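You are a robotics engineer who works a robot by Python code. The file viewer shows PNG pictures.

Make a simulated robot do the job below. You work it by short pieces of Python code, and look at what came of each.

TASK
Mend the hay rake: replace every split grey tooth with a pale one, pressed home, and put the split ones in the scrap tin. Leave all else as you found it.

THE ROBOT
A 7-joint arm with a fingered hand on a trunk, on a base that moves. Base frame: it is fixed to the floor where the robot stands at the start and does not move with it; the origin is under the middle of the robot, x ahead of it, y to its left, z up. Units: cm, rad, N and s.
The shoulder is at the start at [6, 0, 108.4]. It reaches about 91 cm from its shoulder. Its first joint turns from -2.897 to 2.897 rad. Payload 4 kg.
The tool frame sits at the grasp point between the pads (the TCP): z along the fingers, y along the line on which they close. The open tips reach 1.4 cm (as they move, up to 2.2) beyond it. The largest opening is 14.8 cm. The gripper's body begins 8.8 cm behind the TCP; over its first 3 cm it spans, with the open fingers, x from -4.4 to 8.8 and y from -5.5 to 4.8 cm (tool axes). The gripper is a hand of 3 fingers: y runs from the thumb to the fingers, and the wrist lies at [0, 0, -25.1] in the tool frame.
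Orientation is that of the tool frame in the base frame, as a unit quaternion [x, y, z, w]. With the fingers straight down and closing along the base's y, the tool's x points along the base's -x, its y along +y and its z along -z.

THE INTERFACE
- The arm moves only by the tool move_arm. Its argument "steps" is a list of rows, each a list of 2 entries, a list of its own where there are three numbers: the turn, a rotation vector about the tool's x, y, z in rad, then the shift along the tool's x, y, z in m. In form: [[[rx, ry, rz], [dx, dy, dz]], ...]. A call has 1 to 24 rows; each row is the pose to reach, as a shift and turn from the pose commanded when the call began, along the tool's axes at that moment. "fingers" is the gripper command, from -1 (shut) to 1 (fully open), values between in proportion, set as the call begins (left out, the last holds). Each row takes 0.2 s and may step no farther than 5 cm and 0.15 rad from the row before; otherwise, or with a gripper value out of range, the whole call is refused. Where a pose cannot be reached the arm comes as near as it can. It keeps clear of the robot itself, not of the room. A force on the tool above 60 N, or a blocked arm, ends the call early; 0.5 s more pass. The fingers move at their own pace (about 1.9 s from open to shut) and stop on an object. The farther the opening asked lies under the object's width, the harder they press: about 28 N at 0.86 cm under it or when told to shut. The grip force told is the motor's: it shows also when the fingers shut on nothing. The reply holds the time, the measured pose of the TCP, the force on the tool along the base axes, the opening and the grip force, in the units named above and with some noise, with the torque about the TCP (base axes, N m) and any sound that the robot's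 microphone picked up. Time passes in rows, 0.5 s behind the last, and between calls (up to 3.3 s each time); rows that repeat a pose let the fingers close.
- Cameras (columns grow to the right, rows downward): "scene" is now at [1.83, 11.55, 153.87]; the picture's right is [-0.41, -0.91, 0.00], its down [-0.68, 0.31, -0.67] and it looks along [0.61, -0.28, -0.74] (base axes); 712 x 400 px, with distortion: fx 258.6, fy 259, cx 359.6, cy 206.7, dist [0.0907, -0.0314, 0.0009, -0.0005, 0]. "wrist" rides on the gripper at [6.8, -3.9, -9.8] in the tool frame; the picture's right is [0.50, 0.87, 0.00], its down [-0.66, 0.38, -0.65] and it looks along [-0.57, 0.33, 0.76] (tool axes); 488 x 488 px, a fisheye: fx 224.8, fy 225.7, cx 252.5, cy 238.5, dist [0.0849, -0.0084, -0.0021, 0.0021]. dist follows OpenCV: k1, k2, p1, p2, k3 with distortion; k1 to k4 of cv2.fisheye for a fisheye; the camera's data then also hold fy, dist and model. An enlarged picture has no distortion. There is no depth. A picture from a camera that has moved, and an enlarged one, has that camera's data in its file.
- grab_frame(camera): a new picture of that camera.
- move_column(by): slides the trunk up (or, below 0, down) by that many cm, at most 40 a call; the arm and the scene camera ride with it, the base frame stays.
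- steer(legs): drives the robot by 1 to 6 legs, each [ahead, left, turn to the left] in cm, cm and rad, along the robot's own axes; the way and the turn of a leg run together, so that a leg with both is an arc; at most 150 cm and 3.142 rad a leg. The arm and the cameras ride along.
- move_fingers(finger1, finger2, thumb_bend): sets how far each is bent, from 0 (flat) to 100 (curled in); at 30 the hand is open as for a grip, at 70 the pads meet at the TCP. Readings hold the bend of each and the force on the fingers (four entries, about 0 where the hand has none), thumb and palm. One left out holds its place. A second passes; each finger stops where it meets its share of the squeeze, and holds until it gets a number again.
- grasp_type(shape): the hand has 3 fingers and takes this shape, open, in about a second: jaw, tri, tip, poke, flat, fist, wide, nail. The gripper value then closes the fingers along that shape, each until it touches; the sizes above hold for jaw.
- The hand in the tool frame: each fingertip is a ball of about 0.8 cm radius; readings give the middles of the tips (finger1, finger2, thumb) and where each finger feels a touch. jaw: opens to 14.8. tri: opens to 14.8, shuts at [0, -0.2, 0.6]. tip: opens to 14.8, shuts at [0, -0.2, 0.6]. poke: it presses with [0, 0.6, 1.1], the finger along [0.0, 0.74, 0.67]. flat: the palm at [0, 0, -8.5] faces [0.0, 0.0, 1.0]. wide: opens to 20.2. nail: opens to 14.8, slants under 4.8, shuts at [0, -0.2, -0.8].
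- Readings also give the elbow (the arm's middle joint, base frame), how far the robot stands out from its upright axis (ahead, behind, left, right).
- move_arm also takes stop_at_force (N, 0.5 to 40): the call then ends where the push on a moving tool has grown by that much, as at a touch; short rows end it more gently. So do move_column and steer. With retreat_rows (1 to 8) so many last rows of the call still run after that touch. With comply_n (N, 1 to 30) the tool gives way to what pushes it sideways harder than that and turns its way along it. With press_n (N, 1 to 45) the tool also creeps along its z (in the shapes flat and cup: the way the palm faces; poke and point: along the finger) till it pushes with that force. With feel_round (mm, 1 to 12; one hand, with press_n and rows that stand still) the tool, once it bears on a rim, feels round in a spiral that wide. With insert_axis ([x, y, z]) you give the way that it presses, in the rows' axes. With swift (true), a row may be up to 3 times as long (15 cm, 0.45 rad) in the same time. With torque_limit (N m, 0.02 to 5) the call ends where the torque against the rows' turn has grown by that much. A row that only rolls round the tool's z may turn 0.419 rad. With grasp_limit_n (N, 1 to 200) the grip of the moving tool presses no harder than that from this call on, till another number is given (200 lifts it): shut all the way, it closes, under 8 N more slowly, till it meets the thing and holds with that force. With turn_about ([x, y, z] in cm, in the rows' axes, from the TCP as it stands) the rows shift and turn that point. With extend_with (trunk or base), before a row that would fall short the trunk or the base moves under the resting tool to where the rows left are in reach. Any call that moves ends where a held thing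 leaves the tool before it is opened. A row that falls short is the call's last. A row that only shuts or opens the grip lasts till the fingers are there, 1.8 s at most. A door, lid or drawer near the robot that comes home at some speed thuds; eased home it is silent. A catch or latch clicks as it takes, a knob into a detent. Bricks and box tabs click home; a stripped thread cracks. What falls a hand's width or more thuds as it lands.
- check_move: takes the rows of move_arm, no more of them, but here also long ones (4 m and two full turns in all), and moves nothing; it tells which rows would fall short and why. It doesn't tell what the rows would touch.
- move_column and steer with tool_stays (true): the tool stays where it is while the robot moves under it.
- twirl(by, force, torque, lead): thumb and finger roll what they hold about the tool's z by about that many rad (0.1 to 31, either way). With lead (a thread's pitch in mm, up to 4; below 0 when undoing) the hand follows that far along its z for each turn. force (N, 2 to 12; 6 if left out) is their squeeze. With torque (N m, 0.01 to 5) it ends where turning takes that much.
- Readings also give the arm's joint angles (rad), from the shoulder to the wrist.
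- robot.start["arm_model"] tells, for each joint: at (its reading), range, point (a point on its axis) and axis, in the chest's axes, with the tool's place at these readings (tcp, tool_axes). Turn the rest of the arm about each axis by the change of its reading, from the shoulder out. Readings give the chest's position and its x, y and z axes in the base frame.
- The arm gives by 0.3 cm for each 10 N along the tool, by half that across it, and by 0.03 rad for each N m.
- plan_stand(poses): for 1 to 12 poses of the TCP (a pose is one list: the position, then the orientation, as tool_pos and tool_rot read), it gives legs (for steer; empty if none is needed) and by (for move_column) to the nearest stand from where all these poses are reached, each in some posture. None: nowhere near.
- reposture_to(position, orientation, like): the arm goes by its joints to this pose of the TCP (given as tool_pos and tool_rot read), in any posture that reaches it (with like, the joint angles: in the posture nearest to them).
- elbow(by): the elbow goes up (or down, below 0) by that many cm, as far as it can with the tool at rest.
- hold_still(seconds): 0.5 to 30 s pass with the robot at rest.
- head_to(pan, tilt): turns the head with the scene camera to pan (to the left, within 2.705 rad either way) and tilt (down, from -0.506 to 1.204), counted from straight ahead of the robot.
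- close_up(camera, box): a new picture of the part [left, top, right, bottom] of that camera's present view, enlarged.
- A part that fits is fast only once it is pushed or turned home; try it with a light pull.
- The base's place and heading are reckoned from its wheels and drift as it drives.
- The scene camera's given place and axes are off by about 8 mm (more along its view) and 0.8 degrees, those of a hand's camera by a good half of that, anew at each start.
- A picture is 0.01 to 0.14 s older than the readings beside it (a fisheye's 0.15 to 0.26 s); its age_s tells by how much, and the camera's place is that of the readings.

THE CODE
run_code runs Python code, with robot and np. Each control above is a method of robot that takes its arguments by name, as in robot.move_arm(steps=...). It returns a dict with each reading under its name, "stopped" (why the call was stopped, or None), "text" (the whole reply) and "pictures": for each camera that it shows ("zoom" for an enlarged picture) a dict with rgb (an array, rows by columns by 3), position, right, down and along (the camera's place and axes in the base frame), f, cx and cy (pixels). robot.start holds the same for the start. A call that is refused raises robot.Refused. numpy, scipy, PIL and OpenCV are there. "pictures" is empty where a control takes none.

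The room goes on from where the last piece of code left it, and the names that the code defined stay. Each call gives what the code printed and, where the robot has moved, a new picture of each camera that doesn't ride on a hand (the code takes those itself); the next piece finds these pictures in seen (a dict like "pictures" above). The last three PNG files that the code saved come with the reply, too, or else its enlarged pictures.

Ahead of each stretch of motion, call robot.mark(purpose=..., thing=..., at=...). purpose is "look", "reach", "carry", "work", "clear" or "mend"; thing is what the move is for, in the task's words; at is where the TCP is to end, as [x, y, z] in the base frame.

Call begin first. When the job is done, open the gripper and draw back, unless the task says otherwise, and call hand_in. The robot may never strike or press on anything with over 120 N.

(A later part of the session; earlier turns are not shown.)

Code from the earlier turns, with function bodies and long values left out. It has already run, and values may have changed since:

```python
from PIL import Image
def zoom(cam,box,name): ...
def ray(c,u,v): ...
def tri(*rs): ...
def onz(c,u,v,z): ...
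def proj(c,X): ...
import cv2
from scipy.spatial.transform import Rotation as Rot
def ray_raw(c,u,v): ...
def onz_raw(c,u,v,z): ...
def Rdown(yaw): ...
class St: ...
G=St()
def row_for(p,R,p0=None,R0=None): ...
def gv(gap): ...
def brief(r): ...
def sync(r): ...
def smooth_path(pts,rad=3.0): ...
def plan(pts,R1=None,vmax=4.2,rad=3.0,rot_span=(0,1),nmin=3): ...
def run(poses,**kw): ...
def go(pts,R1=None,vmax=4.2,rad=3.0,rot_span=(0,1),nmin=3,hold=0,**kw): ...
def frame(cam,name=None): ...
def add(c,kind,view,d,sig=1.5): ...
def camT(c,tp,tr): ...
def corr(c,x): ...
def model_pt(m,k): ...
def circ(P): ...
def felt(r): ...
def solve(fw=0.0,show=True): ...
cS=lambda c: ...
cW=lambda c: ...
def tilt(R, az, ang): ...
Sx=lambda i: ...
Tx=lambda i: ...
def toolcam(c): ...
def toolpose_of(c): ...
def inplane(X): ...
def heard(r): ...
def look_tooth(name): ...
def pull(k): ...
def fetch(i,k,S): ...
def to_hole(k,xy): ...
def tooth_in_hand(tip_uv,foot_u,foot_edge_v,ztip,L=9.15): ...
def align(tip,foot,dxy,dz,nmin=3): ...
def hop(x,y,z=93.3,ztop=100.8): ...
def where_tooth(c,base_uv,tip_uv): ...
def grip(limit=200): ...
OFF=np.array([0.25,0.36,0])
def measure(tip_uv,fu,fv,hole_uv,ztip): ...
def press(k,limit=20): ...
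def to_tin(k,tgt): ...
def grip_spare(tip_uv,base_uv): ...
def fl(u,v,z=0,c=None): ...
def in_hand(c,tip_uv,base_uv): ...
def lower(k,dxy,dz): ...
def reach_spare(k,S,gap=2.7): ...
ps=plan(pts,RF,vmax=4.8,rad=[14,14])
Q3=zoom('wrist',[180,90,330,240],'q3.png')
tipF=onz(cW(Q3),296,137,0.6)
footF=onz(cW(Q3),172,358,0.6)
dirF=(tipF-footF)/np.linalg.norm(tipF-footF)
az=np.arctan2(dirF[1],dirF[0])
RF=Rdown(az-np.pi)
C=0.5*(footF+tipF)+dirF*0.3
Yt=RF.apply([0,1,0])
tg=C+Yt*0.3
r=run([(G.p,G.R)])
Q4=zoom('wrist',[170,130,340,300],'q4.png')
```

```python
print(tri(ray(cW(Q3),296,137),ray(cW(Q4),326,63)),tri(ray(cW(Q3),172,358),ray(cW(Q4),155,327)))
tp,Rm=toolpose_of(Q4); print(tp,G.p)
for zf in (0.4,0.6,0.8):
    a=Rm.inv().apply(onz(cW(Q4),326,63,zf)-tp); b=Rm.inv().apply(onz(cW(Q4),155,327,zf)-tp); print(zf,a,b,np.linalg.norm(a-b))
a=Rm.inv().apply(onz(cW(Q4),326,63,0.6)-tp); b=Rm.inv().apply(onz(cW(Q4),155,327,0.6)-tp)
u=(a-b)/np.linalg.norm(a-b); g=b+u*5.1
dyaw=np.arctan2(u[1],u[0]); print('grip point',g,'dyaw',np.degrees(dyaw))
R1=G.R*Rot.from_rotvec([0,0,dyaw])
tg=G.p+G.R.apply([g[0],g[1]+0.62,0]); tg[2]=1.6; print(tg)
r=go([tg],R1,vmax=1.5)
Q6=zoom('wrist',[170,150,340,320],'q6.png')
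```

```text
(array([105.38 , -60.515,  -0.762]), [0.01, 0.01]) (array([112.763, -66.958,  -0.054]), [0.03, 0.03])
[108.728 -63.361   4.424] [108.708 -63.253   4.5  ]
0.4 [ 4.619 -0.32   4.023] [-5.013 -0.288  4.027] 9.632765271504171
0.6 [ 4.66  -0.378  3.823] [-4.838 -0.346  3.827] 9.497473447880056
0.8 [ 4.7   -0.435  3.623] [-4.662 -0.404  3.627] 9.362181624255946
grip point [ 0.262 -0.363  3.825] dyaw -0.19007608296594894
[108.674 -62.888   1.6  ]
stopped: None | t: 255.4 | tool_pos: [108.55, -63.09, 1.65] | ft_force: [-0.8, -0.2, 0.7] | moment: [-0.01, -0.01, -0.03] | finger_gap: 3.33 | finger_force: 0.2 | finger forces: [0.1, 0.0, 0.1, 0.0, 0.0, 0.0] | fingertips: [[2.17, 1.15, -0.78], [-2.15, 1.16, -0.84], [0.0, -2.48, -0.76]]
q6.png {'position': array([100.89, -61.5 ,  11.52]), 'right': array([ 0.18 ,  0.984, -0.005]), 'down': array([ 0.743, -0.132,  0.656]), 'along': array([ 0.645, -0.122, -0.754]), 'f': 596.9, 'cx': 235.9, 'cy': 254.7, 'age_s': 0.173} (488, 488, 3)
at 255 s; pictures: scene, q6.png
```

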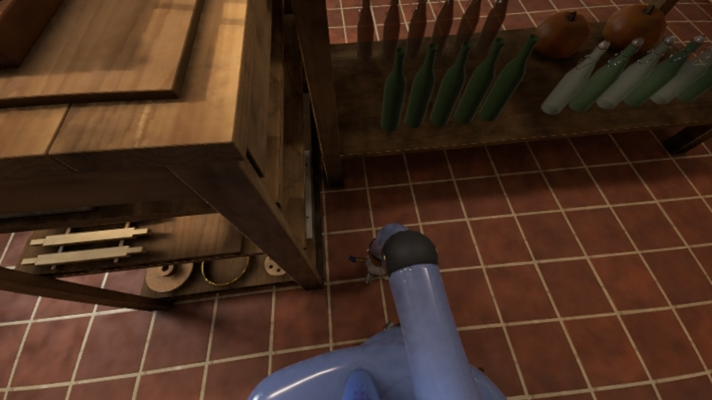

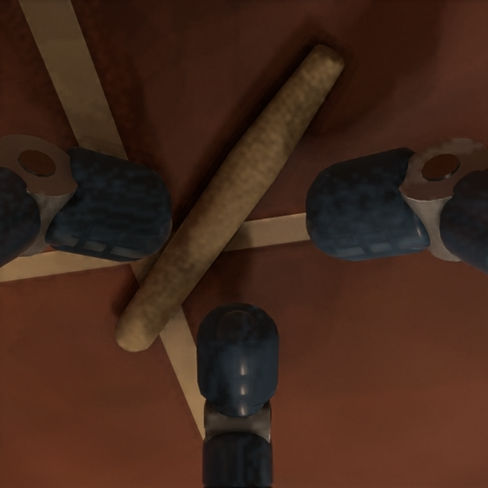

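```python
tp,Rm=toolpose_of(Q6)
for zt in (0.8,1.05,1.3):
    a=onz(toolcam(Q6),329,57,zt); b=onz(toolcam(Q6),133,335,zt); print(zt,a,b,np.linalg.norm(a-b))
a=onz(toolcam(Q6),329,57,1.05); b=onz(toolcam(Q6),133,335,1.05)
ym=0.5*(a[1]+b[1]); sh=G.R.apply([0,(ym+0.62)*0.7,0]); print('shift',sh)
assert abs(ym+0.62)<0.4
p=G.p+sh
r=run([(p,G.R)]*7,press_n=3); brief(r); print(r.get('mean force'),r.get('touch'))
Q7=zoom('wrist',[170,150,340,320],'q7.png')
```

```text
0.8 [ 4.385 -0.588  0.8  ] [-4.768 -0.641  0.8  ] 9.152989892454741
1.05 [ 4.314 -0.501  1.05 ] [-5.046 -0.555  1.05 ] 9.360841658011822
1.3 [ 4.244 -0.414  1.3  ] [-5.324 -0.469  1.3  ] 9.568693423568902
shift [0.041 0.049 0.   ]
stopped: None | t: 257.2 | tool_pos: [108.62, -62.99, 0.83] | ft_force: [-0.6, 0.2, -0.5] | moment: [0.03, 0.01, 0.03] | finger_gap: 3.33 | finger_force: 0.0 | finger forces: [0.0, 0.1, 0.1, 0.0, 0.0, 0.1] | fingertips: [[2.17, 1.15, -0.78], [-2.15, 1.16, -0.84], [0.0, -2.48, -0.76]]
[0.02, 0.07, -0.04] None
q7.png {'position': array([100.88, -61.51,  10.76]), 'right': array([ 0.18 ,  0.984, -0.004]), 'down': array([ 0.745, -0.134,  0.654]), 'along': array([ 0.642, -0.12 , -0.757]), 'f': 596.9, 'cx': 235.9, 'cy': 254.7, 'age_s': 0.165} (488, 488, 3)
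at 257 s; pictures: scene, q7.png
```

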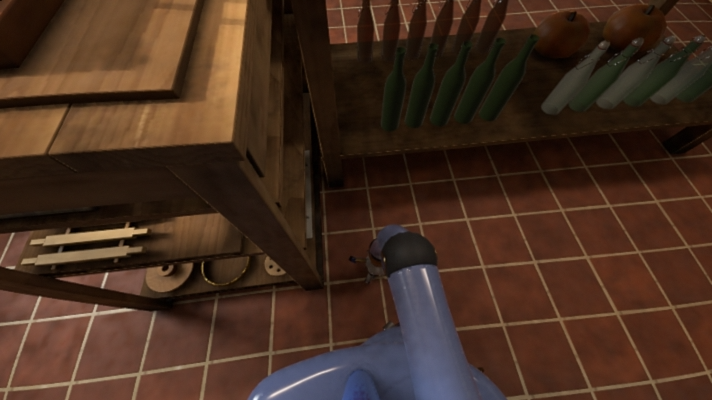

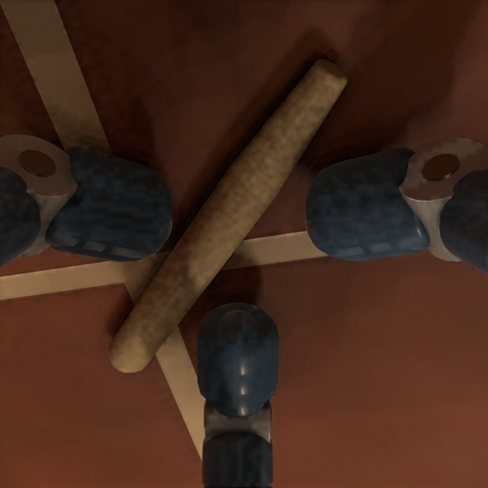

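```python
r=run([(G.p,G.R)]*12,press_n=3); brief(r); print(r.get('mean force'),r.get('touch'))
Q7=zoom('wrist',[170,150,340,320],'q7.png')
```

```text
stopped: None | t: 260.0 | tool_pos: [108.64, -62.88, 0.1] | ft_force: [-0.1, -0.1, 2.7] | moment: [0.0, -0.01, 0.03] | finger_gap: 3.38 | finger_force: 0.0 | finger forces: [0.8, 1.9, 0.0, 0.1, 0.5, 0.0] | fingertips: [[2.17, 1.15, -0.78], [-2.15, 1.16, -0.84], [0.0, -2.48, -0.76]]
[0.1, 0.22, 0.45] [[1.75, 1.13, 0.03], [-1.67, 1.06, 0.03], [0.0, -2.44, -0.03]]
q7.png {'position': array([100.83, -61.47,   9.84]), 'right': array([ 0.179,  0.984, -0.002]), 'down': array([ 0.744, -0.134,  0.655]), 'along': array([ 0.644, -0.119, -0.755]), 'f': 596.9, 'cx': 235.9, 'cy': 254.7, 'age_s': 0.168} (488, 488, 3)
at 260 s; pictures: scene, q7.png
```

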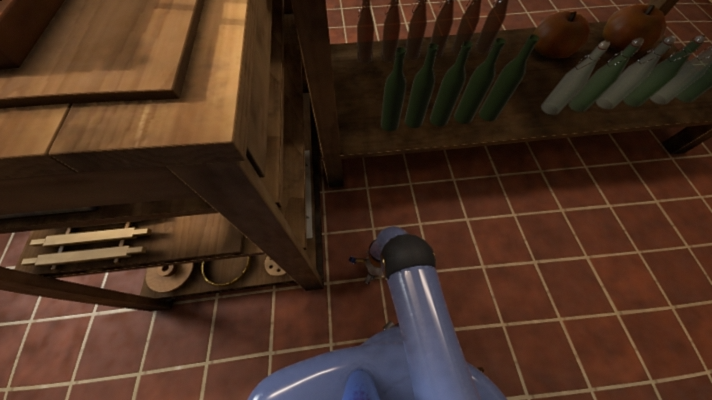

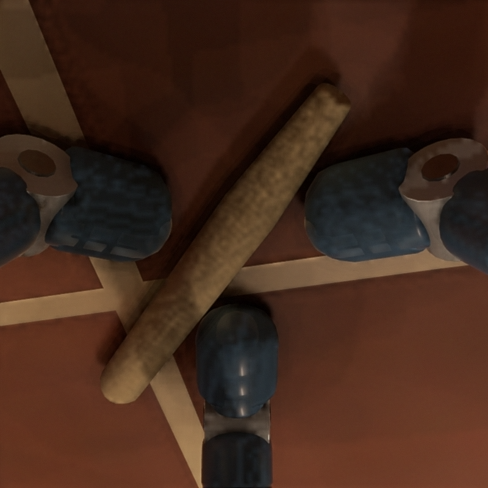

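```python
r=run([(G.p,G.R)]*6,press_n=3,fingers=-1,grasp_limit_n=5); brief(r); print(r.get('mean force'),r.get('touch'))
Q8=zoom('wrist',[170,150,340,320],'q8.png')
if r['finger_force']>3 and r['fingertips'][0][0]>1.0:
    p0=G.p.copy()
    r=run([(p0+[0,0,z],G.R) for z in (0.6,1.4,2.2,3.0)]); brief(r); print(r.get('touch'))
    Q9=zoom('wrist',[170,150,340,320],'q9.png')
```

```text
stopped: None | t: 261.7 | tool_pos: [108.6, -62.92, 0.06] | ft_force: [-2.0, 0.3, 2.9] | moment: [-0.01, 0.03, -0.03] | finger_gap: 1.49 | finger_force: 4.9 | finger forces: [1.9, 2.0, 0.0, 0.0, 6.1, 0.0] | fingertips: [[0.96, 0.68, -0.99], [-1.05, 0.63, -1.01], [0.07, -1.68, -0.86]]
[-0.2, -0.16, 2.58] [[1.07, 0.09, -0.75], [-0.97, 0.07, -0.82], [0.03, -1.33, -0.52]]
q8.png {'position': array([100.81, -61.49,   9.81]), 'right': array([ 0.179,  0.984, -0.004]), 'down': array([ 0.744, -0.132,  0.655]), 'along': array([ 0.643, -0.12 , -0.756]), 'f': 596.9, 'cx': 235.9, 'cy': 254.7, 'age_s': 0.193} (488, 488, 3)
at 262 s; pictures: scene, q8.png
```

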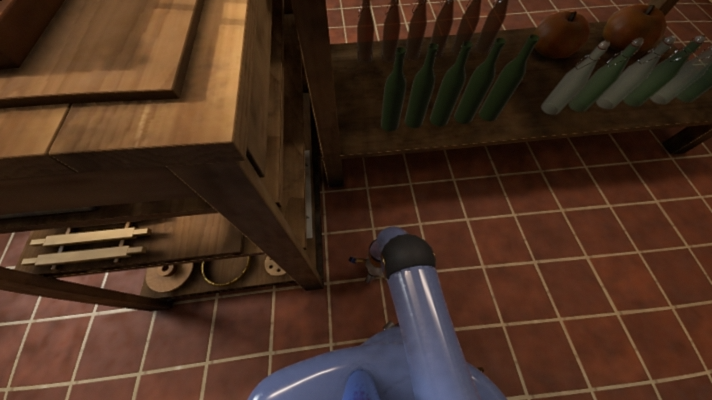

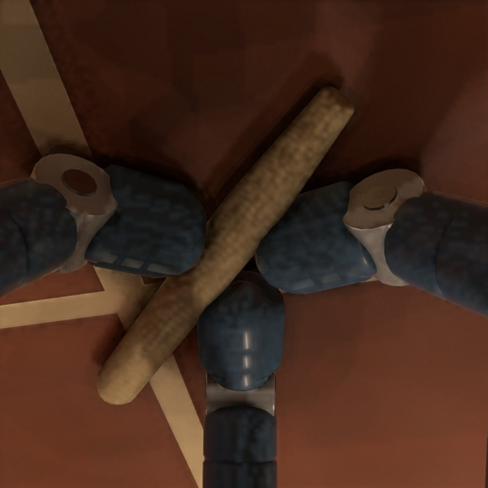

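```python
p0=G.p.copy()
r=run([(p0+[0,0,z],G.R) for z in (0.6,1.4,2.2,3.0)]); brief(r); print(r.get('touch')); heard(r)
Q9=zoom('wrist',[170,150,340,320],'q9.png')
```

```text
stopped: None | t: 262.9 | tool_pos: [108.64, -62.97, 2.86] | ft_force: [-0.9, -0.1, 0.5] | moment: [0.01, 0.0, 0.0] | finger_gap: 1.44 | finger_force: 4.6 | finger forces: [1.8, 2.1, 0.1, 0.1, 4.0, 0.0] | fingertips: [[0.96, 0.68, -0.99], [-1.05, 0.63, -1.01], [0.07, -1.68, -0.86]]
[[0.93, 0.12, -0.75], [-1.08, 0.11, -0.76], [-0.1, -1.1, -0.65]]
q9.png {'position': array([100.89, -61.5 ,  12.7 ]), 'right': array([ 0.18 ,  0.984, -0.001]), 'down': array([ 0.743, -0.135,  0.656]), 'along': array([ 0.645, -0.119, -0.755]), 'f': 596.9, 'cx': 235.9, 'cy': 254.7, 'age_s': 0.185} (488, 488, 3)
at 263 s; pictures: scene, q9.png
```

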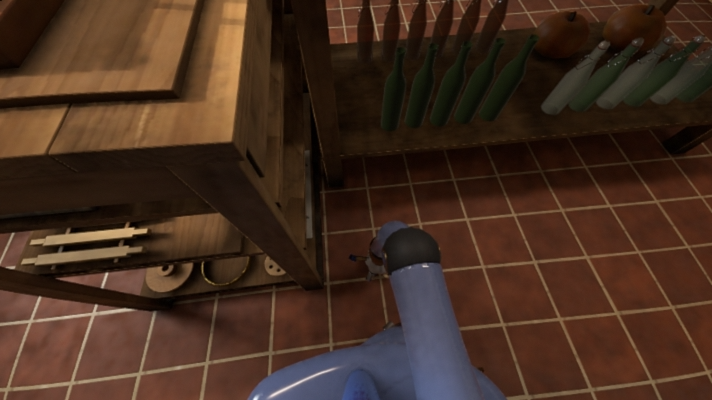

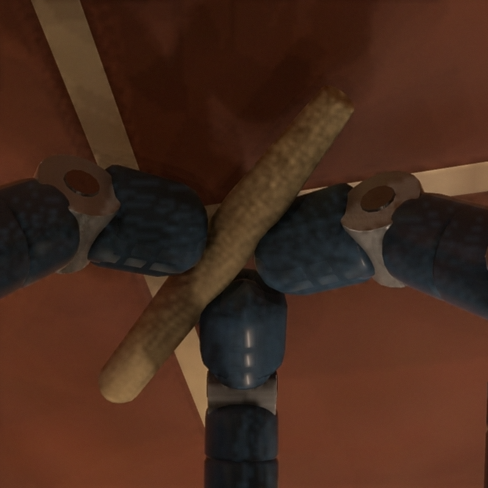

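```python
r=robot.hold_still(seconds=4); brief(r); print(r.get('touch')); heard(r)
Q10=zoom('wrist',[170,150,340,320],'q10.png')
a=Q9['rgb'].astype(float); b=Q10['rgb'].astype(float)
Image.fromarray(np.clip(np.abs(a-b)*6,0,255).astype(np.uint8)).save('diff.png')
Image.fromarray(np.clip(b*2.2,0,255).astype(np.uint8)).save('q10.png')
```

```text
stopped: None | t: 266.9 | tool_pos: [108.64, -62.98, 2.84] | ft_force: [0.5, -0.1, -1.0] | moment: [-0.02, -0.02, 0.0] | finger_gap: 1.44 | finger_force: 4.8 | finger forces: [1.7, 2.1, 0.1, 0.0, 4.1, 0.0] | fingertips: [[0.96, 0.68, -0.99], [-1.05, 0.63, -1.01], [0.07, -1.68, -0.86]]
[[0.99, 0.06, -0.77], [-0.99, 0.01, -0.73], [0.01, -1.12, -0.65]]
q10.png {'position': array([100.88, -61.5 ,  12.68]), 'right': array([ 0.18 ,  0.984, -0.002]), 'down': array([ 0.743, -0.135,  0.656]), 'along': array([ 0.645, -0.12 , -0.755]), 'f': 596.9, 'cx': 235.9, 'cy': 254.7, 'age_s': 0.166} (488, 488, 3)
at 267 s; pictures: scene, diff.png, q10.png
```

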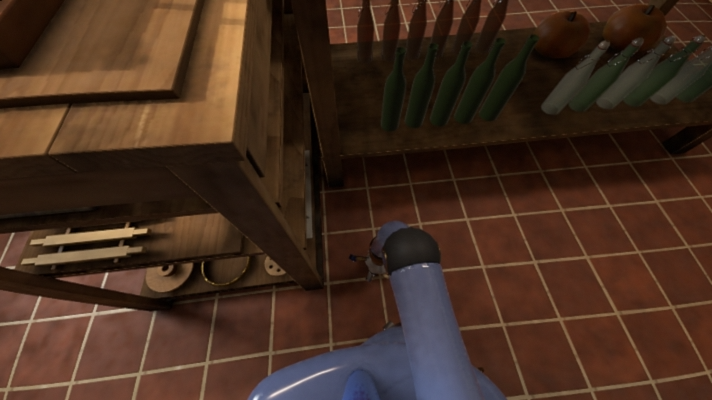

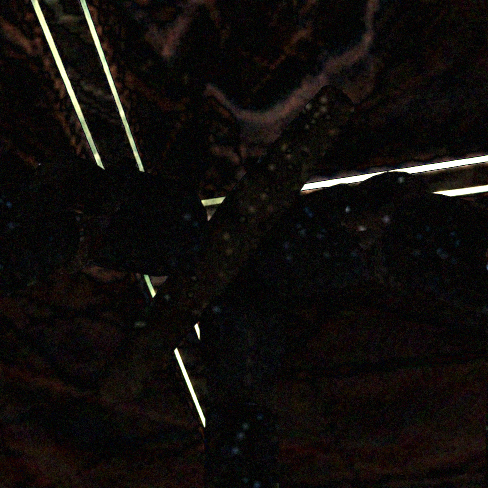

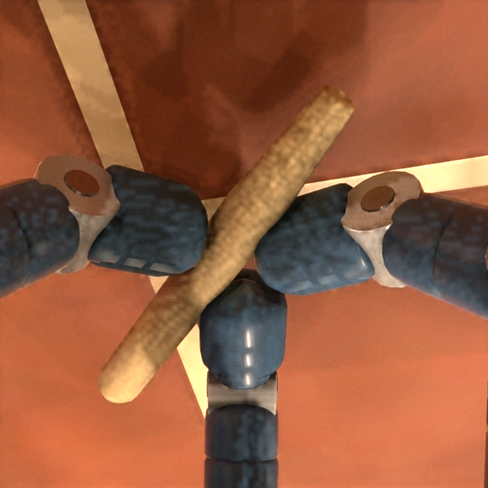

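```python
robot.mark(purpose='mend',thing='dropped pale tooth back to the rack',at=[152,-85,105])
r=robot.move_column(by=40); brief(r); heard(r)
assert r['stopped'] is None
r=robot.move_column(by=10); brief(r); heard(r); sync(r); G.last=r
def Rside(azh,pitch=0.0):
    h=np.array([np.cos(azh)*np.cos(pitch),np.sin(azh)*np.cos(pitch),-np.sin(pitch)])
    y=np.cross(h,[0,0,1]); y/=np.linalg.norm(y); x=np.cross(y,h)
    return Rot.from_matrix(np.stack([x,y,h],1))
RS=Rside(np.radians(41)); print(RS.as_matrix())
ps=plan([[126,-62,72],[146,-70,95],[152,-85,105]],RS,vmax=4.4,rad=[10,10],rot_span=(0.0,1.0))
print(len(ps),max((ps[i][1].inv()*ps[i+1][1]).magnitude() for i in range(len(ps)-1)))
ck=robot.check_move(steps=[row_for(p,R) for p,R in ps]); print(ck['text'])
```

```text
stopped: None | t: 272.0 | tool_pos: [108.64, -62.92, 42.74] | ft_force: [0.0, 0.3, -1.5] | moment: [-0.02, 0.0, 0.03] | finger_gap: 1.43 | finger_force: 5.1 | finger forces: [1.8, 2.1, 0.1, 0.0, 4.1, 0.1] | fingertips: [[0.96, 0.68, -0.99], [-1.05, 0.63, -1.01], [0.07, -1.68, -0.86]]
stopped: None | t: 273.6 | tool_pos: [108.71, -62.99, 52.88] | ft_force: [-0.2, 0.0, 0.2] | moment: [0.02, -0.01, -0.01] | finger_gap: 1.43 | finger_force: 4.6 | finger forces: [1.8, 2.0, 0.0, 0.1, 4.0, 0.0] | fingertips: [[0.96, 0.68, -0.99], [-1.05, 0.63, -1.01], [0.07, -1.68, -0.86]]
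[[ 0.     0.656  0.755]
 [ 0.    -0.755  0.656]
 [ 1.     0.     0.   ]]
21 0.1215426582543335
would fall short: row 18, 19, 20, 21 (row 18: joint 4 at its end (1 is at the shoulder); short by 4.0 cm and 0.122 rad; the last pose is in reach with the trunk moved by -20.0 cm; with extend_with the robot looks for a place from which the rows are in reach)
fingertips at the last pose, as now bent (base frame): [[152.0, -86.1, 105.8], [152.0, -86.1, 103.8], [150.5, -84.2, 104.8]]
at 274 s; pictures: scene
```

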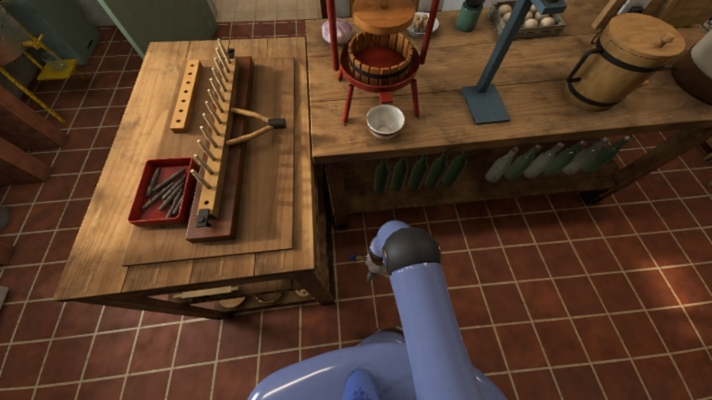

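```python
hd=0.02; Rb=Rot.from_euler('z',hd); o=np.array([105.17,-108.16,0])
rw=lambda p:o+Rb.apply(p)
RS=Rb*Rside(np.radians(38))
ps=plan([[126,-60,72],[148,-68,90],rw([51,28,97])],RS,vmax=4.4,rad=[10,10],rot_span=(0.0,1.0))
print(len(ps))
ck=robot.check_move(steps=[row_for(p,R) for p,R in ps]); print(ck['text'])
for q in ([48.7,29.6,89.5],[48.7,34,89.5],[48.7,25.1,89.5]):
    ck=robot.check_move(steps=[row_for(p,R) for p,R in ps[1::2]]+[row_for(rw([51,28,97]),RS),row_for(rw([q[0],q[1],95]),RS),row_for(rw(q),RS),row_for(rw(np.array(q)-[3.2,2.5,0]),RS),row_for(rw(np.array(q)+[-3.2,-2.5,8]),RS)]); print(q,ck['text'])
```

```text
20
every row is in reach
fingertips at the last pose, as now bent (base frame): [[155.5, -80.2, 97.8], [155.5, -80.2, 95.8], [154.1, -78.2, 96.8]]
[48.7, 29.6, 89.5] would fall short: row 15 (row 15: joint 4 at its end (1 is at the shoulder); short by 1.1 cm and 0.0 rad; the last pose is in reach with the trunk moved by 5.0 cm; with extend_with the robot looks for a place from which the rows are in reach)
fingertips at the last pose, as now bent (base frame): [[150.0, -81.3, 98.3], [150.0, -81.2, 96.3], [148.6, -79.3, 97.3]]
[48.7, 34, 89.5] every row is in reach
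fingertips at the last pose, as now bent (base frame): [[149.9, -76.9, 98.3], [149.9, -76.8, 96.3], [148.5, -74.9, 97.3]]
[48.7, 25.1, 89.5] would fall short: row 15 (row 15: joint 4 at its end (1 is at the shoulder); short by 4.3 cm and 0.0 rad; the last pose is in reach with the trunk moved by 5.0 cm; with extend_with the robot looks for a place from which the rows are in reach)
fingertips at the last pose, as now bent (base frame): [[150.1, -85.7, 98.3], [150.1, -85.7, 96.3], [148.8, -83.8, 97.3]]
at 274 s; pictures: scene
```

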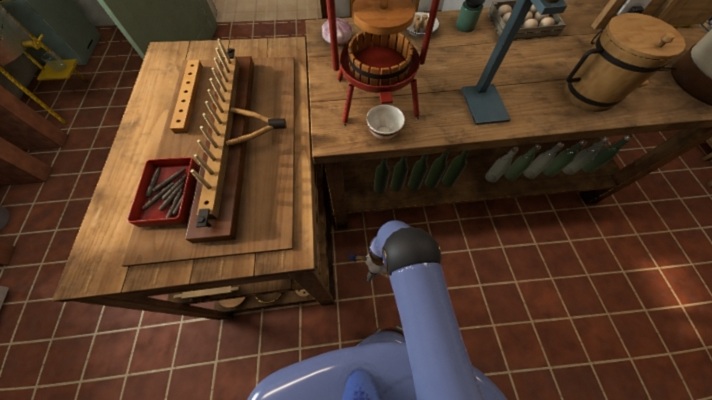

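```python
ps=plan([[126,-58,72],[146,-63,90],rw([50,33,97])],RS,vmax=4.2,rad=[10,8],rot_span=(0.0,1.0))
ck=robot.check_move(steps=[row_for(p,R) for p,R in ps]); print(len(ps),ck['text'])
assert 'every row' in ck['text']
r=run(ps); print(r['text'])
r2=robot.head_to(pan=0.1,tilt=0.9)
Q11=zoom('wrist',[170,150,340,320],'q11.png')
```

```text
20 every row is in reach
fingertips at the last pose, as now bent (base frame): [[154.4, -75.2, 97.8], [154.4, -75.2, 95.8], [153.0, -73.3, 96.8]]
t: 278.2
tool_pos: [154.66, -74.11, 96.76]
tool_rot: [0.667, 0.235, 0.665, -0.241]
ft_force: [-0.2, -0.7, -0.6]
moment: [0.02, -0.02, -0.02]
finger_gap: 1.43
finger_force: 5.1
shape: nail
bend: [73.0, 73.0, 59.0]
finger forces: [1.8, 2.0, 0.0, 0.0, 3.8, 0.0]
fingertips: [[0.93, 0.7, -1.02], [-1.05, 0.63, -1.01], [0.07, -1.68, -0.86]]
touch: [[1.06, 0.05, -0.76], [-1.04, 0.12, -0.73], [-0.02, -1.06, -0.69]]
joint angles: [-0.552, 0.798, 0.072, 2.356, -0.065, -1.578, 1.527]
elbow: [133.58, -93.58, 129.15]
joints allow a turn about the tool's z of: [3.142, -6.283]
trunk travel left (down, up): [-51.8, 7.2]
robot x, y, heading: [105.17, -108.16, 0.02]
stands out: [51.5, 34.1, 36.2, 29.8]
chest position: [105.37, -108.12, 108.26]
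chest axes: [[0.9998, 0.0211, -0.0001], [-0.0211, 0.9998, -0.0002], [0.0001, 0.0002, 1.0]]
head pan, tilt: [1.449, 1.098]
q11.png {'position': array([144.68, -77.34, 103.71]), 'right': array([ 0.553, -0.672,  0.493]), 'down': array([-0.268, -0.704, -0.658]), 'along': array([ 0.789,  0.231, -0.569]), 'f': 596.9, 'cx': 235.9, 'cy': 254.7, 'age_s': 0.171} (488, 488, 3)
at 280 s; pictures: scene, q11.png
```

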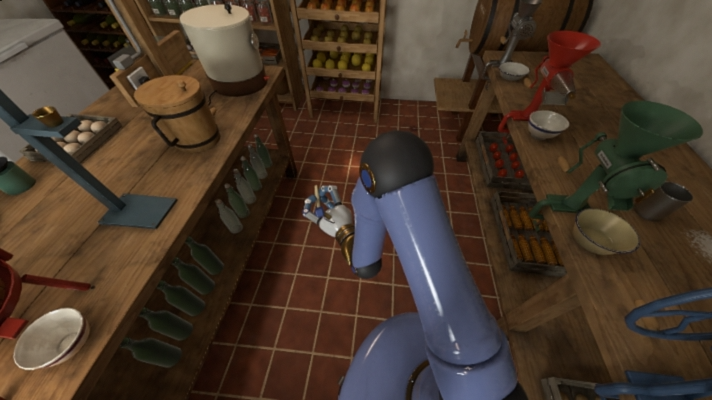

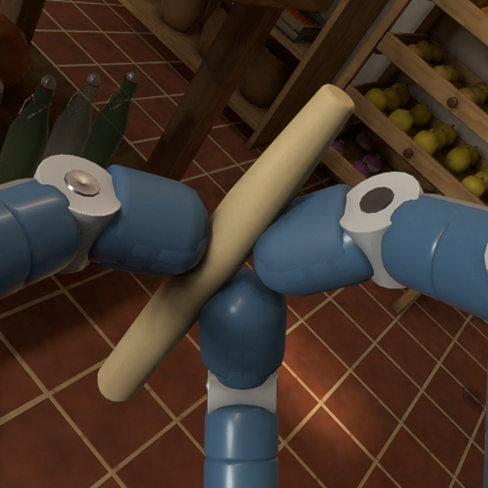

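```python
robot.mark(purpose='mend',thing='dropped pale tooth back to the rack',at=[48,-75,97])
r=robot.steer(legs=[[-107.6,0.9,-0.02]]); print(r['text']); sync(r); G.last=r
```

```text
t: 285.5
tool_pos: [47.12, -75.26, 96.84]
tool_rot: [0.666, 0.236, 0.664, -0.243]
ft_force: [-0.3, -0.4, -0.6]
moment: [0.03, -0.02, -0.01]
finger_gap: 1.43
finger_force: 5.2
shape: nail
bend: [73.0, 73.0, 59.0]
finger forces: [1.8, 2.0, 0.0, 0.0, 3.8, 0.1]
fingertips: [[0.93, 0.7, -1.02], [-1.05, 0.63, -1.01], [0.07, -1.68, -0.86]]
touch: [[0.95, 0.05, -0.81], [-1.0, 0.1, -0.75], [-0.02, -1.19, -0.68]]
joint angles: [-0.552, 0.799, 0.073, 2.354, -0.063, -1.58, 1.527]
elbow: [26.37, -94.47, 129.26]
trunk travel left (down, up): [-51.8, 7.2]
robot x, y, heading: [-1.74, -109.2, 0.025]
stands out: [51.5, 28.9, 36.2, 29.6]
chest position: [-1.88, -109.41, 108.31]
chest axes: [[0.9997, 0.024, 0.0001], [-0.024, 0.9997, -0.0001], [-0.0001, 0.0001, 1.0]]
head pan, tilt: [0.099, 0.899]
at 286 s; pictures: scene
```

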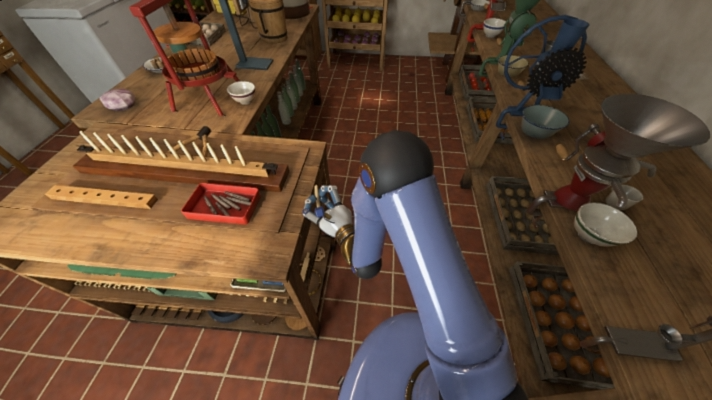

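```python
SC=seen['scene']
print('corners',fl(326,142,82.4,SC),fl(285,283,82.4,SC),fl(0,257,82.4,SC))
R1z=zoom('scene',[290,170,410,290],'r1.png')
R2z=zoom('scene',[30,120,290,240],'r2.png')
tp=np.array(r['tool_pos']); Rm=Rot.from_quat(r['tool_rot']); wr=tp+Rm.apply([0,0,-25.1]); print(wr)
c=cS(R1z)
for dz in (0,-3,-5,-7): print(dz,proj(c,wr+[0,0,dz]))
print('px per cm',c['f']/((wr-c['position'])@c['along']))
for k in [('Sb',1),('Sb',5),('Sb',7),('Tb',13),('Tt',12),('Tt',1)]: print(k,proj(cS(R2z),model_pt(G.m,k)+OFF))
```

```text
corners [ 88.729 -67.608  82.4  ] [ 25.984 -69.024  82.4  ] [24.762 12.519 82.4  ]
r1.png {'position': array([ -0.2 , -93.45, 153.27]), 'right': array([ 0.123, -0.992,  0.   ]), 'down': array([-0.777, -0.097, -0.622]), 'along': array([ 0.618,  0.077, -0.783]), 'f': 864.7, 'cx': 387.5, 'cy': 122.3, 'age_s': 0.052} (398, 712, 3)
r2.png {'position': array([ -0.2 , -93.45, 153.27]), 'right': array([ 0.123, -0.992,  0.   ]), 'down': array([-0.777, -0.097, -0.622]), 'along': array([ 0.618,  0.077, -0.783]), 'f': 765.8, 'cx': 915.0, 'cy': 276.4, 'age_s': 0.052} (398, 712, 3)
[ 27.784 -91.264  96.823]
0 [411.415 304.877]
-3 [410.397 323.691]
-5 [409.759 335.477]
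-7 [409.151 346.709]
px per cm 14.200772016850003
('Sb', 1) [ 86.613 221.008]
('Sb', 5) [226.241 236.719]
('Sb', 7) [297.798 244.772]
('Tb', 13) [617.575 153.382]
('Tt', 12) [557.974  98.786]
('Tt', 1) [148.601  60.926]
at 286 s; pictures: r1.png, r2.png
```

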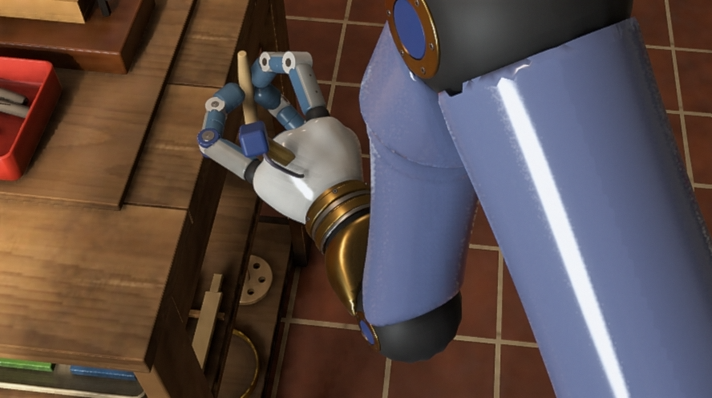

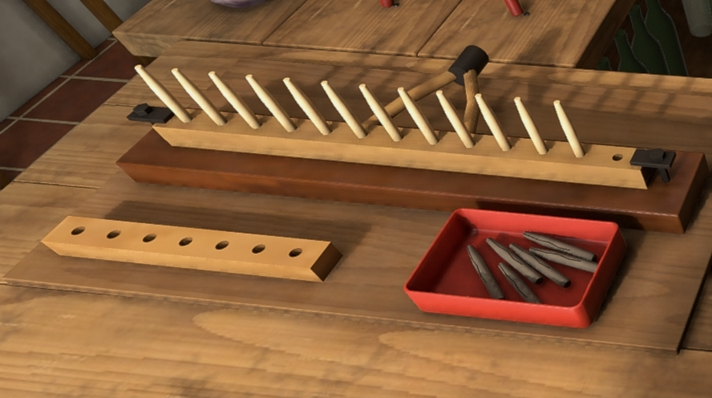

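```python
for k,uv in [(('Sb',1),(78,230)),(('Sb',5),(222,244)),(('Sb',7),(295,252))]: print(k,onz(cS(R2z),*uv,85.39))
print('T13',onz(cS(R2z),618,157,89.71))
robot.mark(purpose='mend',thing='dropped pale tooth back to the rack',at=[47,-7,97])
r=robot.steer(legs=[[0.5,68.5,-0.012]]); print(r['text']); sync(r); G.last=r
U1=frame('wrist','u1.png')
U2=zoom('wrist',[130,200,300,370],'u2.png')
```

```text
('Sb', 1) [47.661 11.622 85.39 ]
('Sb', 5) [47.753 -6.526 85.39 ]
('Sb', 7) [ 47.672 -15.615  85.39 ]
T13 [ 63.232 -49.488  89.71 ]
t: 290.6
tool_pos: [48.51, -5.85, 96.75]
tool_rot: [0.67, 0.225, 0.668, -0.231]
ft_force: [0.5, -0.1, -0.3]
moment: [0.06, 0.0, 0.03]
finger_gap: 1.43
finger_force: 4.5
shape: nail
bend: [73.0, 73.0, 59.0]
finger forces: [1.8, 2.0, 0.0, 0.1, 3.7, 0.1]
fingertips: [[0.93, 0.7, -1.02], [-1.05, 0.63, -1.01], [0.07, -1.68, -0.86]]
touch: [[0.96, 0.16, -0.79], [-1.09, 0.09, -0.64], [0.07, -1.13, -0.73]]
joint angles: [-0.552, 0.799, 0.073, 2.354, -0.063, -1.578, 1.527]
elbow: [26.84, -24.56, 129.19]
trunk travel left (down, up): [-51.8, 7.2]
robot x, y, heading: [-1.62, -38.76, -0.005]
stands out: [51.5, 28.8, 36.1, 30.4]
chest position: [-1.79, -38.63, 108.29]
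chest axes: [[1.0, -0.0063, -0.0001], [0.0063, 1.0, 0.0003], [0.0001, -0.0003, 1.0]]
head pan, tilt: [0.099, 0.899]
u2.png {'position': array([ 38.44,  -8.97, 103.67]), 'right': array([ 0.533, -0.687,  0.493]), 'down': array([-0.288, -0.695, -0.658]), 'along': array([ 0.795,  0.209, -0.569]), 'f': 550.3, 'cx': 358.9, 'cy': 103.1, 'age_s': 0.162} (488, 488, 3)
at 291 s; pictures: scene, u1.png, u2.png
```

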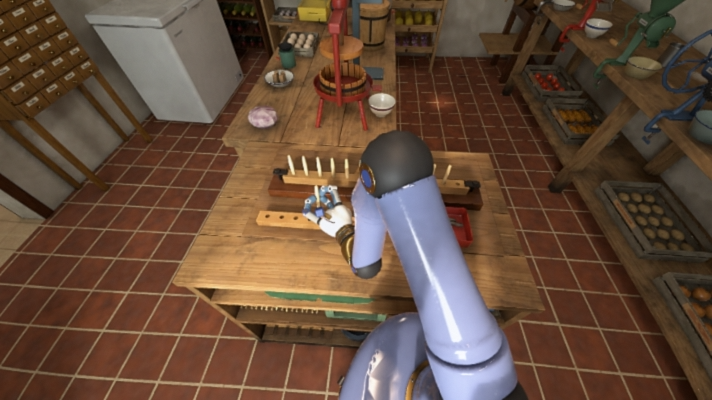

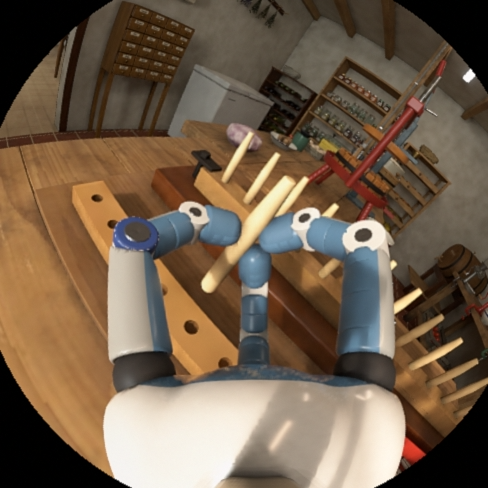

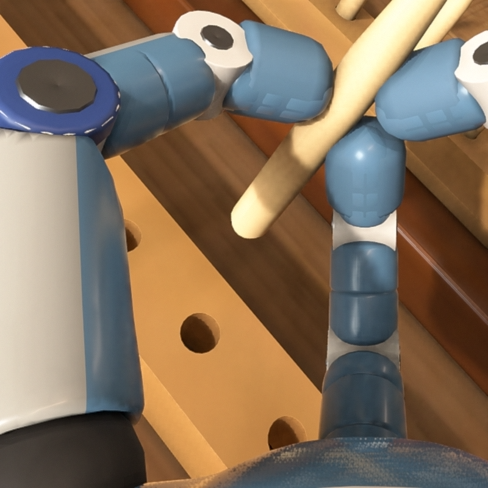

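```python
for uv in [(122,236),(200,333),(287,436)]: print('hole',onz(cW(U2),*uv,85.39))
print('edges',onz(cW(U2),100,150,85.39),onz(cW(U2),320,388,85.39),onz(cW(U2),141,357,85.39),onz(cW(U2),226,468,85.39))
tc=toolcam(Q11)
for zt in (-0.55,-0.4):
    a=onz(tc,338,97,zt); b=onz(tc,116,387,zt); print('tip',a,'foot',b,np.linalg.norm(a-b))
tu=toolcam(U1)
def onplane(c,u,v,n,d0):
    p,d=ray_raw(c,u,v); n=np.array(n,float); return p+d*(d0-p@n)/(d@n)
print('thumb rings',onplane(tu,135,233,[1,0,0],1.1),onplane(tu,192,213,[1,0,0],0.85))
n1=[0.5,-0.866,0]
for uv,dd in [((364,235),1.1),((307,216),0.85)]:
    X=onplane(tu,*uv,n1,dd); X=X-np.array(n1)*dd; print('f1 ring',X,np.hypot(X[0],X[1]))
for azh in (0,-15,-30):
    R_=Rside(np.radians(azh))
    ck=robot.check_move(steps=[row_for([47.8,-5.9,94],R_),row_for([47.8,-5.9,89.3],R_),row_for([44,-5.9,89.5],R_),row_for([44,-5.9,100],R_)]); print(azh,ck['text'])
```

```text
hole [47.806 -2.049 85.39 ]
hole [47.809 -6.595 85.39 ]
hole [ 47.921 -11.083  85.39 ]
edges [49.306  1.618 85.39 ] [ 50.001 -10.903  85.39 ] [45.807 -5.993 85.39 ] [ 45.806 -10.292  85.39 ]
tip [ 4.257 -0.501 -0.55 ] foot [-5.401 -0.666 -0.55 ] 9.659407282041444
tip [ 4.207 -0.44  -0.4  ] foot [-5.601 -0.608 -0.4  ] 9.809413055081196
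thumb rings [ 1.1   -5.717 -4.276] [ 0.85  -3.936 -1.458]
f1 ring [ 4.622  2.669 -4.187] 5.337527367591705
f1 ring [ 2.988  1.725 -1.383] 3.449983581644852
0 every row is in reach
fingertips at the last pose, as now bent (base frame): [[42.9, -6.7, 101.0], [42.9, -6.7, 99.1], [43.1, -4.3, 100.1]]
-15 every row is in reach
fingertips at the last pose, as now bent (base frame): [[42.8, -6.4, 101.0], [42.8, -6.4, 99.1], [43.6, -4.2, 100.1]]
-30 every row is in reach
fingertips at the last pose, as now bent (base frame): [[42.7, -6.1, 101.0], [42.7, -6.1, 99.1], [44.1, -4.1, 100.1]]
at 291 s; pictures: scene
```

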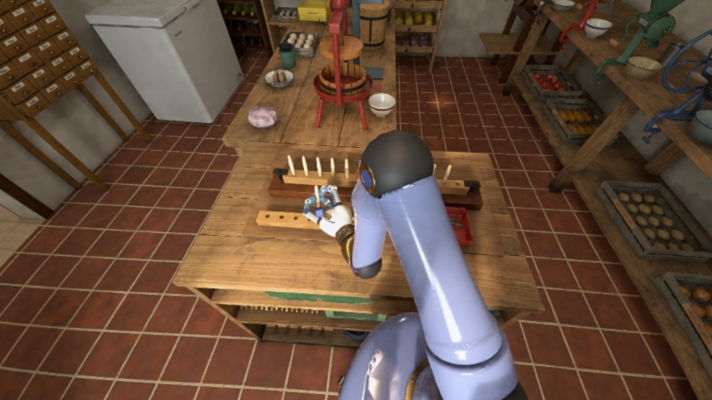

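```python
TIP=np.array([4.25,-0.50,-0.55]); FOOT=np.array([-5.35,-0.66,-0.55])
def upright(R,tip,foot):
    aw=R.apply((foot-tip)/np.linalg.norm(foot-tip)); v=np.cross(aw,[0,0,-1])
    return Rot.from_rotvec(v/np.linalg.norm(v)*np.arcsin(np.linalg.norm(v)))*R
RP=upright(Rside(np.radians(-30)),TIP,FOOT)
hole=np.array([47.83,-6.6,85.39])
p1=hole+[0,0,1.6]-RP.apply(FOOT); print(p1)
ps=plan([p1+[0,0,2.5],p1],RP,vmax=1.6,rad=1.5,rot_span=(0,0.75))
ck=robot.check_move(steps=[row_for(p,R) for p,R in ps]); print(len(ps),ck['text']); assert 'every row' in ck['text']
robot.mark(purpose='mend',thing='dropped pale tooth into the rack, to grip it anew',at=[float(v) for v in p1-[0,0,2.4]])
r=run(ps); print(r['text']); print(np.array(r['tool_pos'])-G.p)
U3=zoom('wrist',[160,240,260,340],'u3.png')
SC=frame('scene'); 
px=cv2.projectPoints(np.array([hole-SC['position']])@np.stack([SC['right'],SC['down'],SC['along']],1),np.zeros(3),np.zeros(3),np.array([[SC['f'],0,SC['cx']],[0,SC['fy'],SC['cy']],[0,0,1]]),np.array(SC['dist']))[0][0,0]
U4=zoom('scene',[int(px[0]-45),int(px[1]-40),int(px[0]+45),int(px[1]+20)],'u4.png')
```

```text
[48.021 -7.369 92.35 ]
16 every row is in reach
fingertips at the last pose, as now bent (base frame): [[46.7, -7.6, 93.3], [46.7, -7.6, 91.4], [48.1, -5.6, 92.4]]
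t: 294.0
tool_pos: [47.97, -7.39, 92.35]
tool_rot: [0.685, -0.175, 0.682, 0.188]
ft_force: [0.0, 0.0, -0.3]
moment: [0.0, -0.01, 0.01]
finger_gap: 1.42
finger_force: 5.1
shape: nail
bend: [73.0, 73.0, 59.0]
finger forces: [2.1, 2.0, 0.0, 0.0, 3.9, 0.1]
fingertips: [[0.93, 0.7, -1.02], [-1.05, 0.63, -1.01], [-0.05, -1.55, -0.82]]
touch: [[0.77, 0.07, -0.54], [-0.92, -0.05, -0.63], [0.0, -1.09, -0.69]]
joint angles: [-0.937, 1.124, 0.236, 1.595, 1.464, -1.756, 1.108]
elbow: [22.67, -12.65, 119.54]
joints allow a turn about the tool's z of: [1.92, -4.014]
trunk travel left (down, up): [-51.8, 7.2]
robot x, y, heading: [-1.62, -38.78, -0.005]
stands out: [51.4, 28.8, 49.9, 30.4]
chest position: [-1.81, -38.61, 108.33]
chest axes: [[1.0, -0.0063, -0.0001], [0.0063, 1.0, -0.0003], [0.0001, 0.0003, 1.0]]
head pan, tilt: [0.099, 0.899]
[-0.051 -0.021 -0.   ]
u3.png {'position': array([41.45,  1.01, 99.26]), 'right': array([-0.427, -0.743,  0.515]), 'down': array([-0.76 , -0.014, -0.65 ]), 'along': array([ 0.49 , -0.669, -0.558]), 'f': 995.9, 'cx': 452.5, 'cy': -6.6, 'age_s': 0.189} (488, 488, 3)
u4.png {'position': array([  0.47, -22.65, 153.2 ]), 'right': array([ 0.093, -0.996,  0.   ]), 'down': array([-0.779, -0.073, -0.622]), 'along': array([ 0.62 ,  0.058, -0.783]), 'f': 1719.1, 'cx': 596.7, 'cy': 183.5, 'age_s': 0.026} (398, 712, 3)
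at 294 s; pictures: scene, u3.png, u4.png
```

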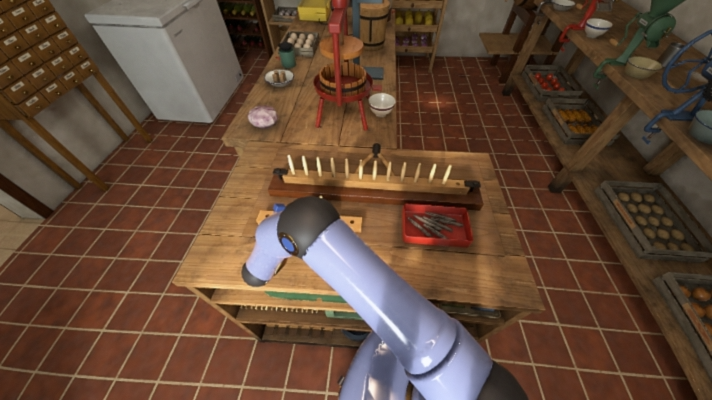

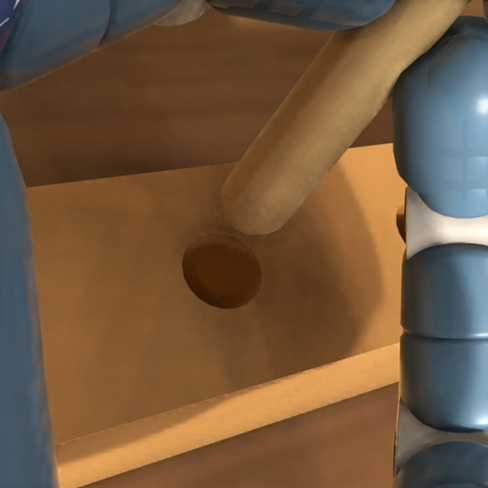

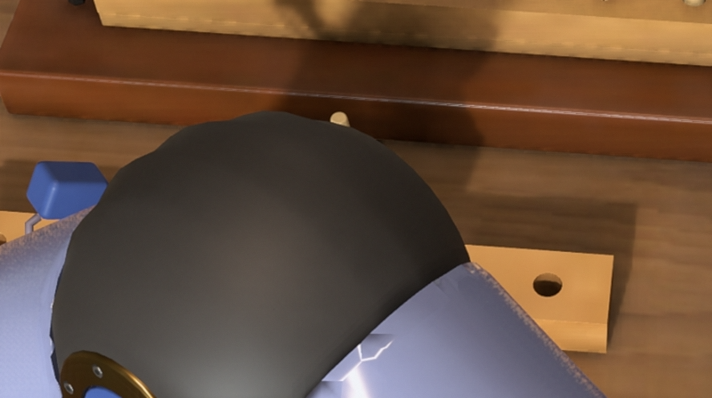

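```python
U5=zoom('wrist',[170,150,340,320],'u5.png')
tp,Rm=toolpose_of(U3); c=cW(U3)
fw=tp+Rm.apply(FOOT); print('foot model',fw,proj(c,fw))
print('hole seen',onz(c,222,272,85.39),'two views',tri(ray(c,222,272),ray(cW(U2),200,333)))
for z in (86.6,87.0,87.4): print('foot seen at',z,onz(c,256,203,z))
for h in (1.0,1.3,1.6,1.9): print(h,proj(c,fw-[0,0,h]))
import PIL.ImageDraw as ID
im=Image.fromarray(U3['rgb']); dr=ID.Draw(im)
for zz,rr,col in [(0,0.55,'lime'),(-1.6,0.55,'cyan'),(2,0.6,'lime')]:
    pts=[tuple(proj(c,fw+[rr*np.cos(a),rr*np.sin(a),zz])) for a in np.linspace(0,2*np.pi,40)]; dr.line(pts,fill=col)
im.save('u3m.png')
```

```text
u5.png {'position': array([41.45,  1.01, 99.26]), 'right': array([-0.427, -0.743,  0.515]), 'down': array([-0.76 , -0.014, -0.65 ]), 'along': array([ 0.49 , -0.669, -0.558]), 'f': 596.9, 'cx': 235.9, 'cy': 254.7, 'age_s': 0.189} (488, 488, 3)
foot model [47.784 -6.62  87.204] [254.058 212.556]
hole seen [47.693 -6.802 85.39 ] two views (array([47.595, -6.63 , 85.711]), [0.04, 0.04])
foot seen at 86.6 [48.258 -7.116 86.6  ]
foot seen at 87.0 [48.051 -6.852 87.   ]
foot seen at 87.4 [47.844 -6.588 87.4  ]
1.0 [229.465 244.565]
1.3 [222.411 253.746]
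1.6 [215.499 262.742]
1.9 [208.724 271.56 ]
at 294 s; pictures: u5.png, u3m.png
```

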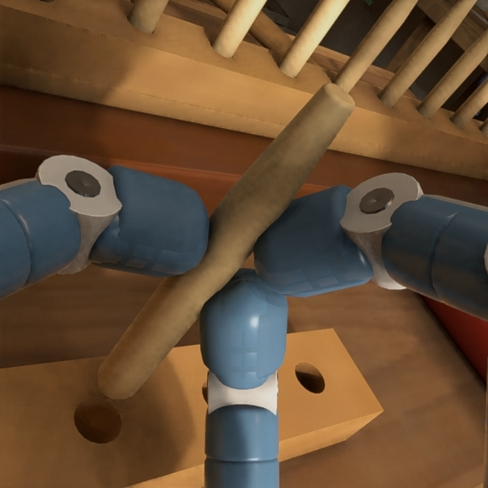

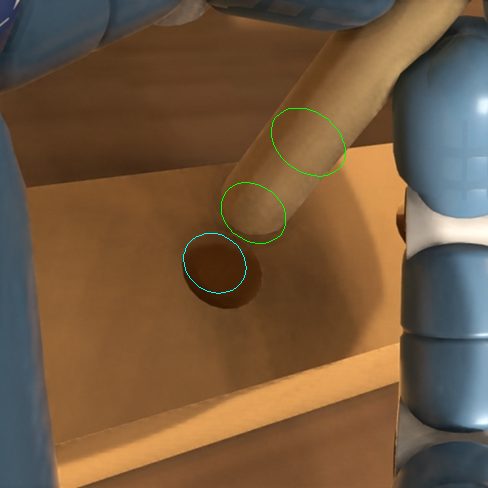

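```python
FOOT=np.array([-5.12,-0.66,-0.55])
p0=G.p.copy()
r=run([(p0+[-0.1,-0.08,-0.5],RP),(p0+[-0.16,-0.13,-1.0],RP),(p0+[-0.16,-0.13,-1.35],RP)],stop_at_force=2); brief(r)
def rack_look(name):
    U=zoom('wrist',[170,245,240,315],name)
    tp,Rm=toolpose_of(U); c=cW(U); fw=tp+Rm.apply(FOOT); print('foot',fw,proj(c,fw),'on rack',proj(c,[fw[0],fw[1],85.45]))
    return U,fw
U6,fw=rack_look('u6.png')
```

```text
stopped: stopped in row 3: the force on the tool changed by as much as was asked; the commanded pose now lies on the row's line, as far along as the tool got | t: 295.3 | tool_pos: [47.85, -7.65, 91.31] | ft_force: [0.3, 0.6, -0.2] | moment: [0.01, 0.0, 0.04] | finger_gap: 1.27 | finger_force: 4.8 | finger forces: [2.4, 2.5, 0.0, 0.0, 5.0, 0.1] | fingertips: [[0.99, 0.75, -0.85], [-0.92, 0.63, -0.87], [-0.01, -1.64, -0.96]]
u6.png {'position': array([41.44,  0.7 , 98.08]), 'right': array([-0.426, -0.745,  0.514]), 'down': array([-0.76 , -0.013, -0.649]), 'along': array([ 0.49 , -0.667, -0.561]), 'f': 1454.1, 'cx': 568.9, 'cy': -40.3, 'age_s': 0.18} (488, 488, 3)
foot [47.763 -6.892 86.226] [287.355 268.396] on rack [258.988 305.429]
at 295 s; pictures: scene, u6.png
```

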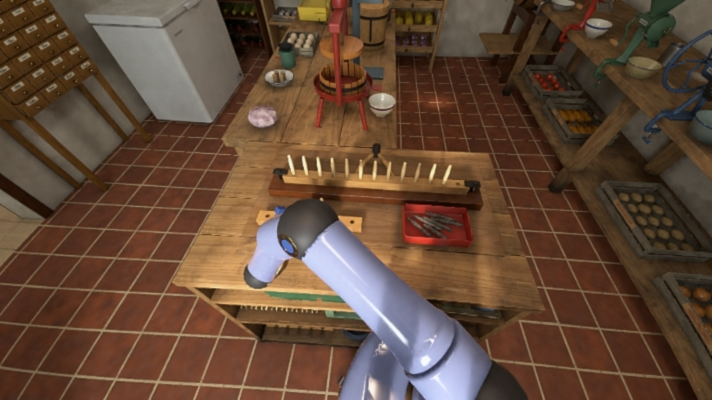

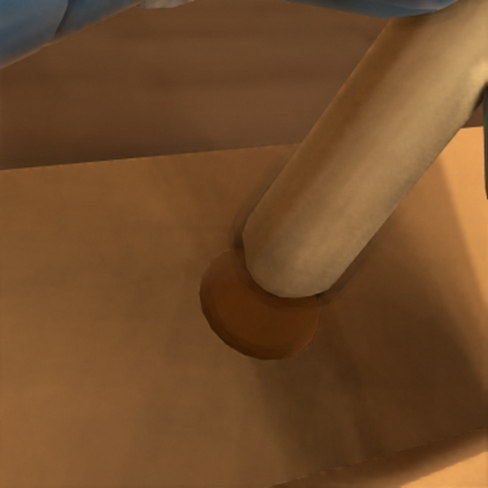

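```python
print(r['text'])
U7=zoom('wrist',[170,150,340,320],'u7.png')
a=U5['rgb'].astype(float); b=U7['rgb'].astype(float)
Image.fromarray(np.stack([a[...,1]*1.5,b[...,1]*1.5,b[...,1]*1.5],-1).clip(0,255).astype(np.uint8)).resize((900,900),Image.LANCZOS).save('cmp.png')
c=cW(U6); print('hole',onz(c,260,303,85.39),tri(ray(c,260,303),ray(cW(U2),200,333)))
for uv in [(200,290),(320,315),(270,359)]: print(onz(c,*uv,85.39))
```

```text
t: 295.3
tool_pos: [47.85, -7.65, 91.31]
tool_rot: [0.685, -0.175, 0.682, 0.187]
ft_force: [0.3, 0.6, -0.2]
moment: [0.01, 0.0, 0.04]
finger_gap: 1.27
finger_force: 4.8
shape: nail
bend: [73.0, 73.0, 59.0]
finger forces: [2.4, 2.5, 0.0, 0.0, 5.0, 0.1]
fingertips: [[0.99, 0.75, -0.85], [-0.92, 0.63, -0.87], [-0.01, -1.64, -0.96]]
touch: [[0.67, -0.04, -0.39], [-0.64, 0.02, -0.38], [-0.02, -1.09, -0.78]]
joint angles: [-0.939, 1.147, 0.232, 1.588, 1.464, -1.756, 1.126]
elbow: [22.97, -12.25, 118.68]
joints allow a turn about the tool's z of: [1.92, -4.014]
trunk travel left (down, up): [-51.7, 7.3]
robot x, y, heading: [-1.62, -38.78, -0.005]
stands out: [51.2, 28.8, 49.8, 30.4]
chest position: [-1.81, -38.61, 108.33]
chest axes: [[1.0, -0.0063, -0.0001], [0.0063, 1.0, -0.0003], [0.0001, 0.0003, 1.0]]
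head pan, tilt: [0.099, 0.899]
stopped in row 3: the force on the tool changed by as much as was asked; the commanded pose now lies on the row's line, as far along as the tool got
u7.png {'position': array([41.44,  0.7 , 98.08]), 'right': array([-0.426, -0.745,  0.514]), 'down': array([-0.76 , -0.013, -0.649]), 'along': array([ 0.49 , -0.667, -0.561]), 'f': 596.9, 'cx': 235.9, 'cy': 254.7, 'age_s': 0.18} (488, 488, 3)
hole [47.819 -6.953 85.39 ] (array([47.572, -6.65 , 85.868]), [0.01, 0.01])
[48.089 -6.31  85.39 ]
[47.55  -7.625 85.39 ]
[47.145 -6.829 85.39 ]
at 295 s; pictures: u7.png, cmp.png
```

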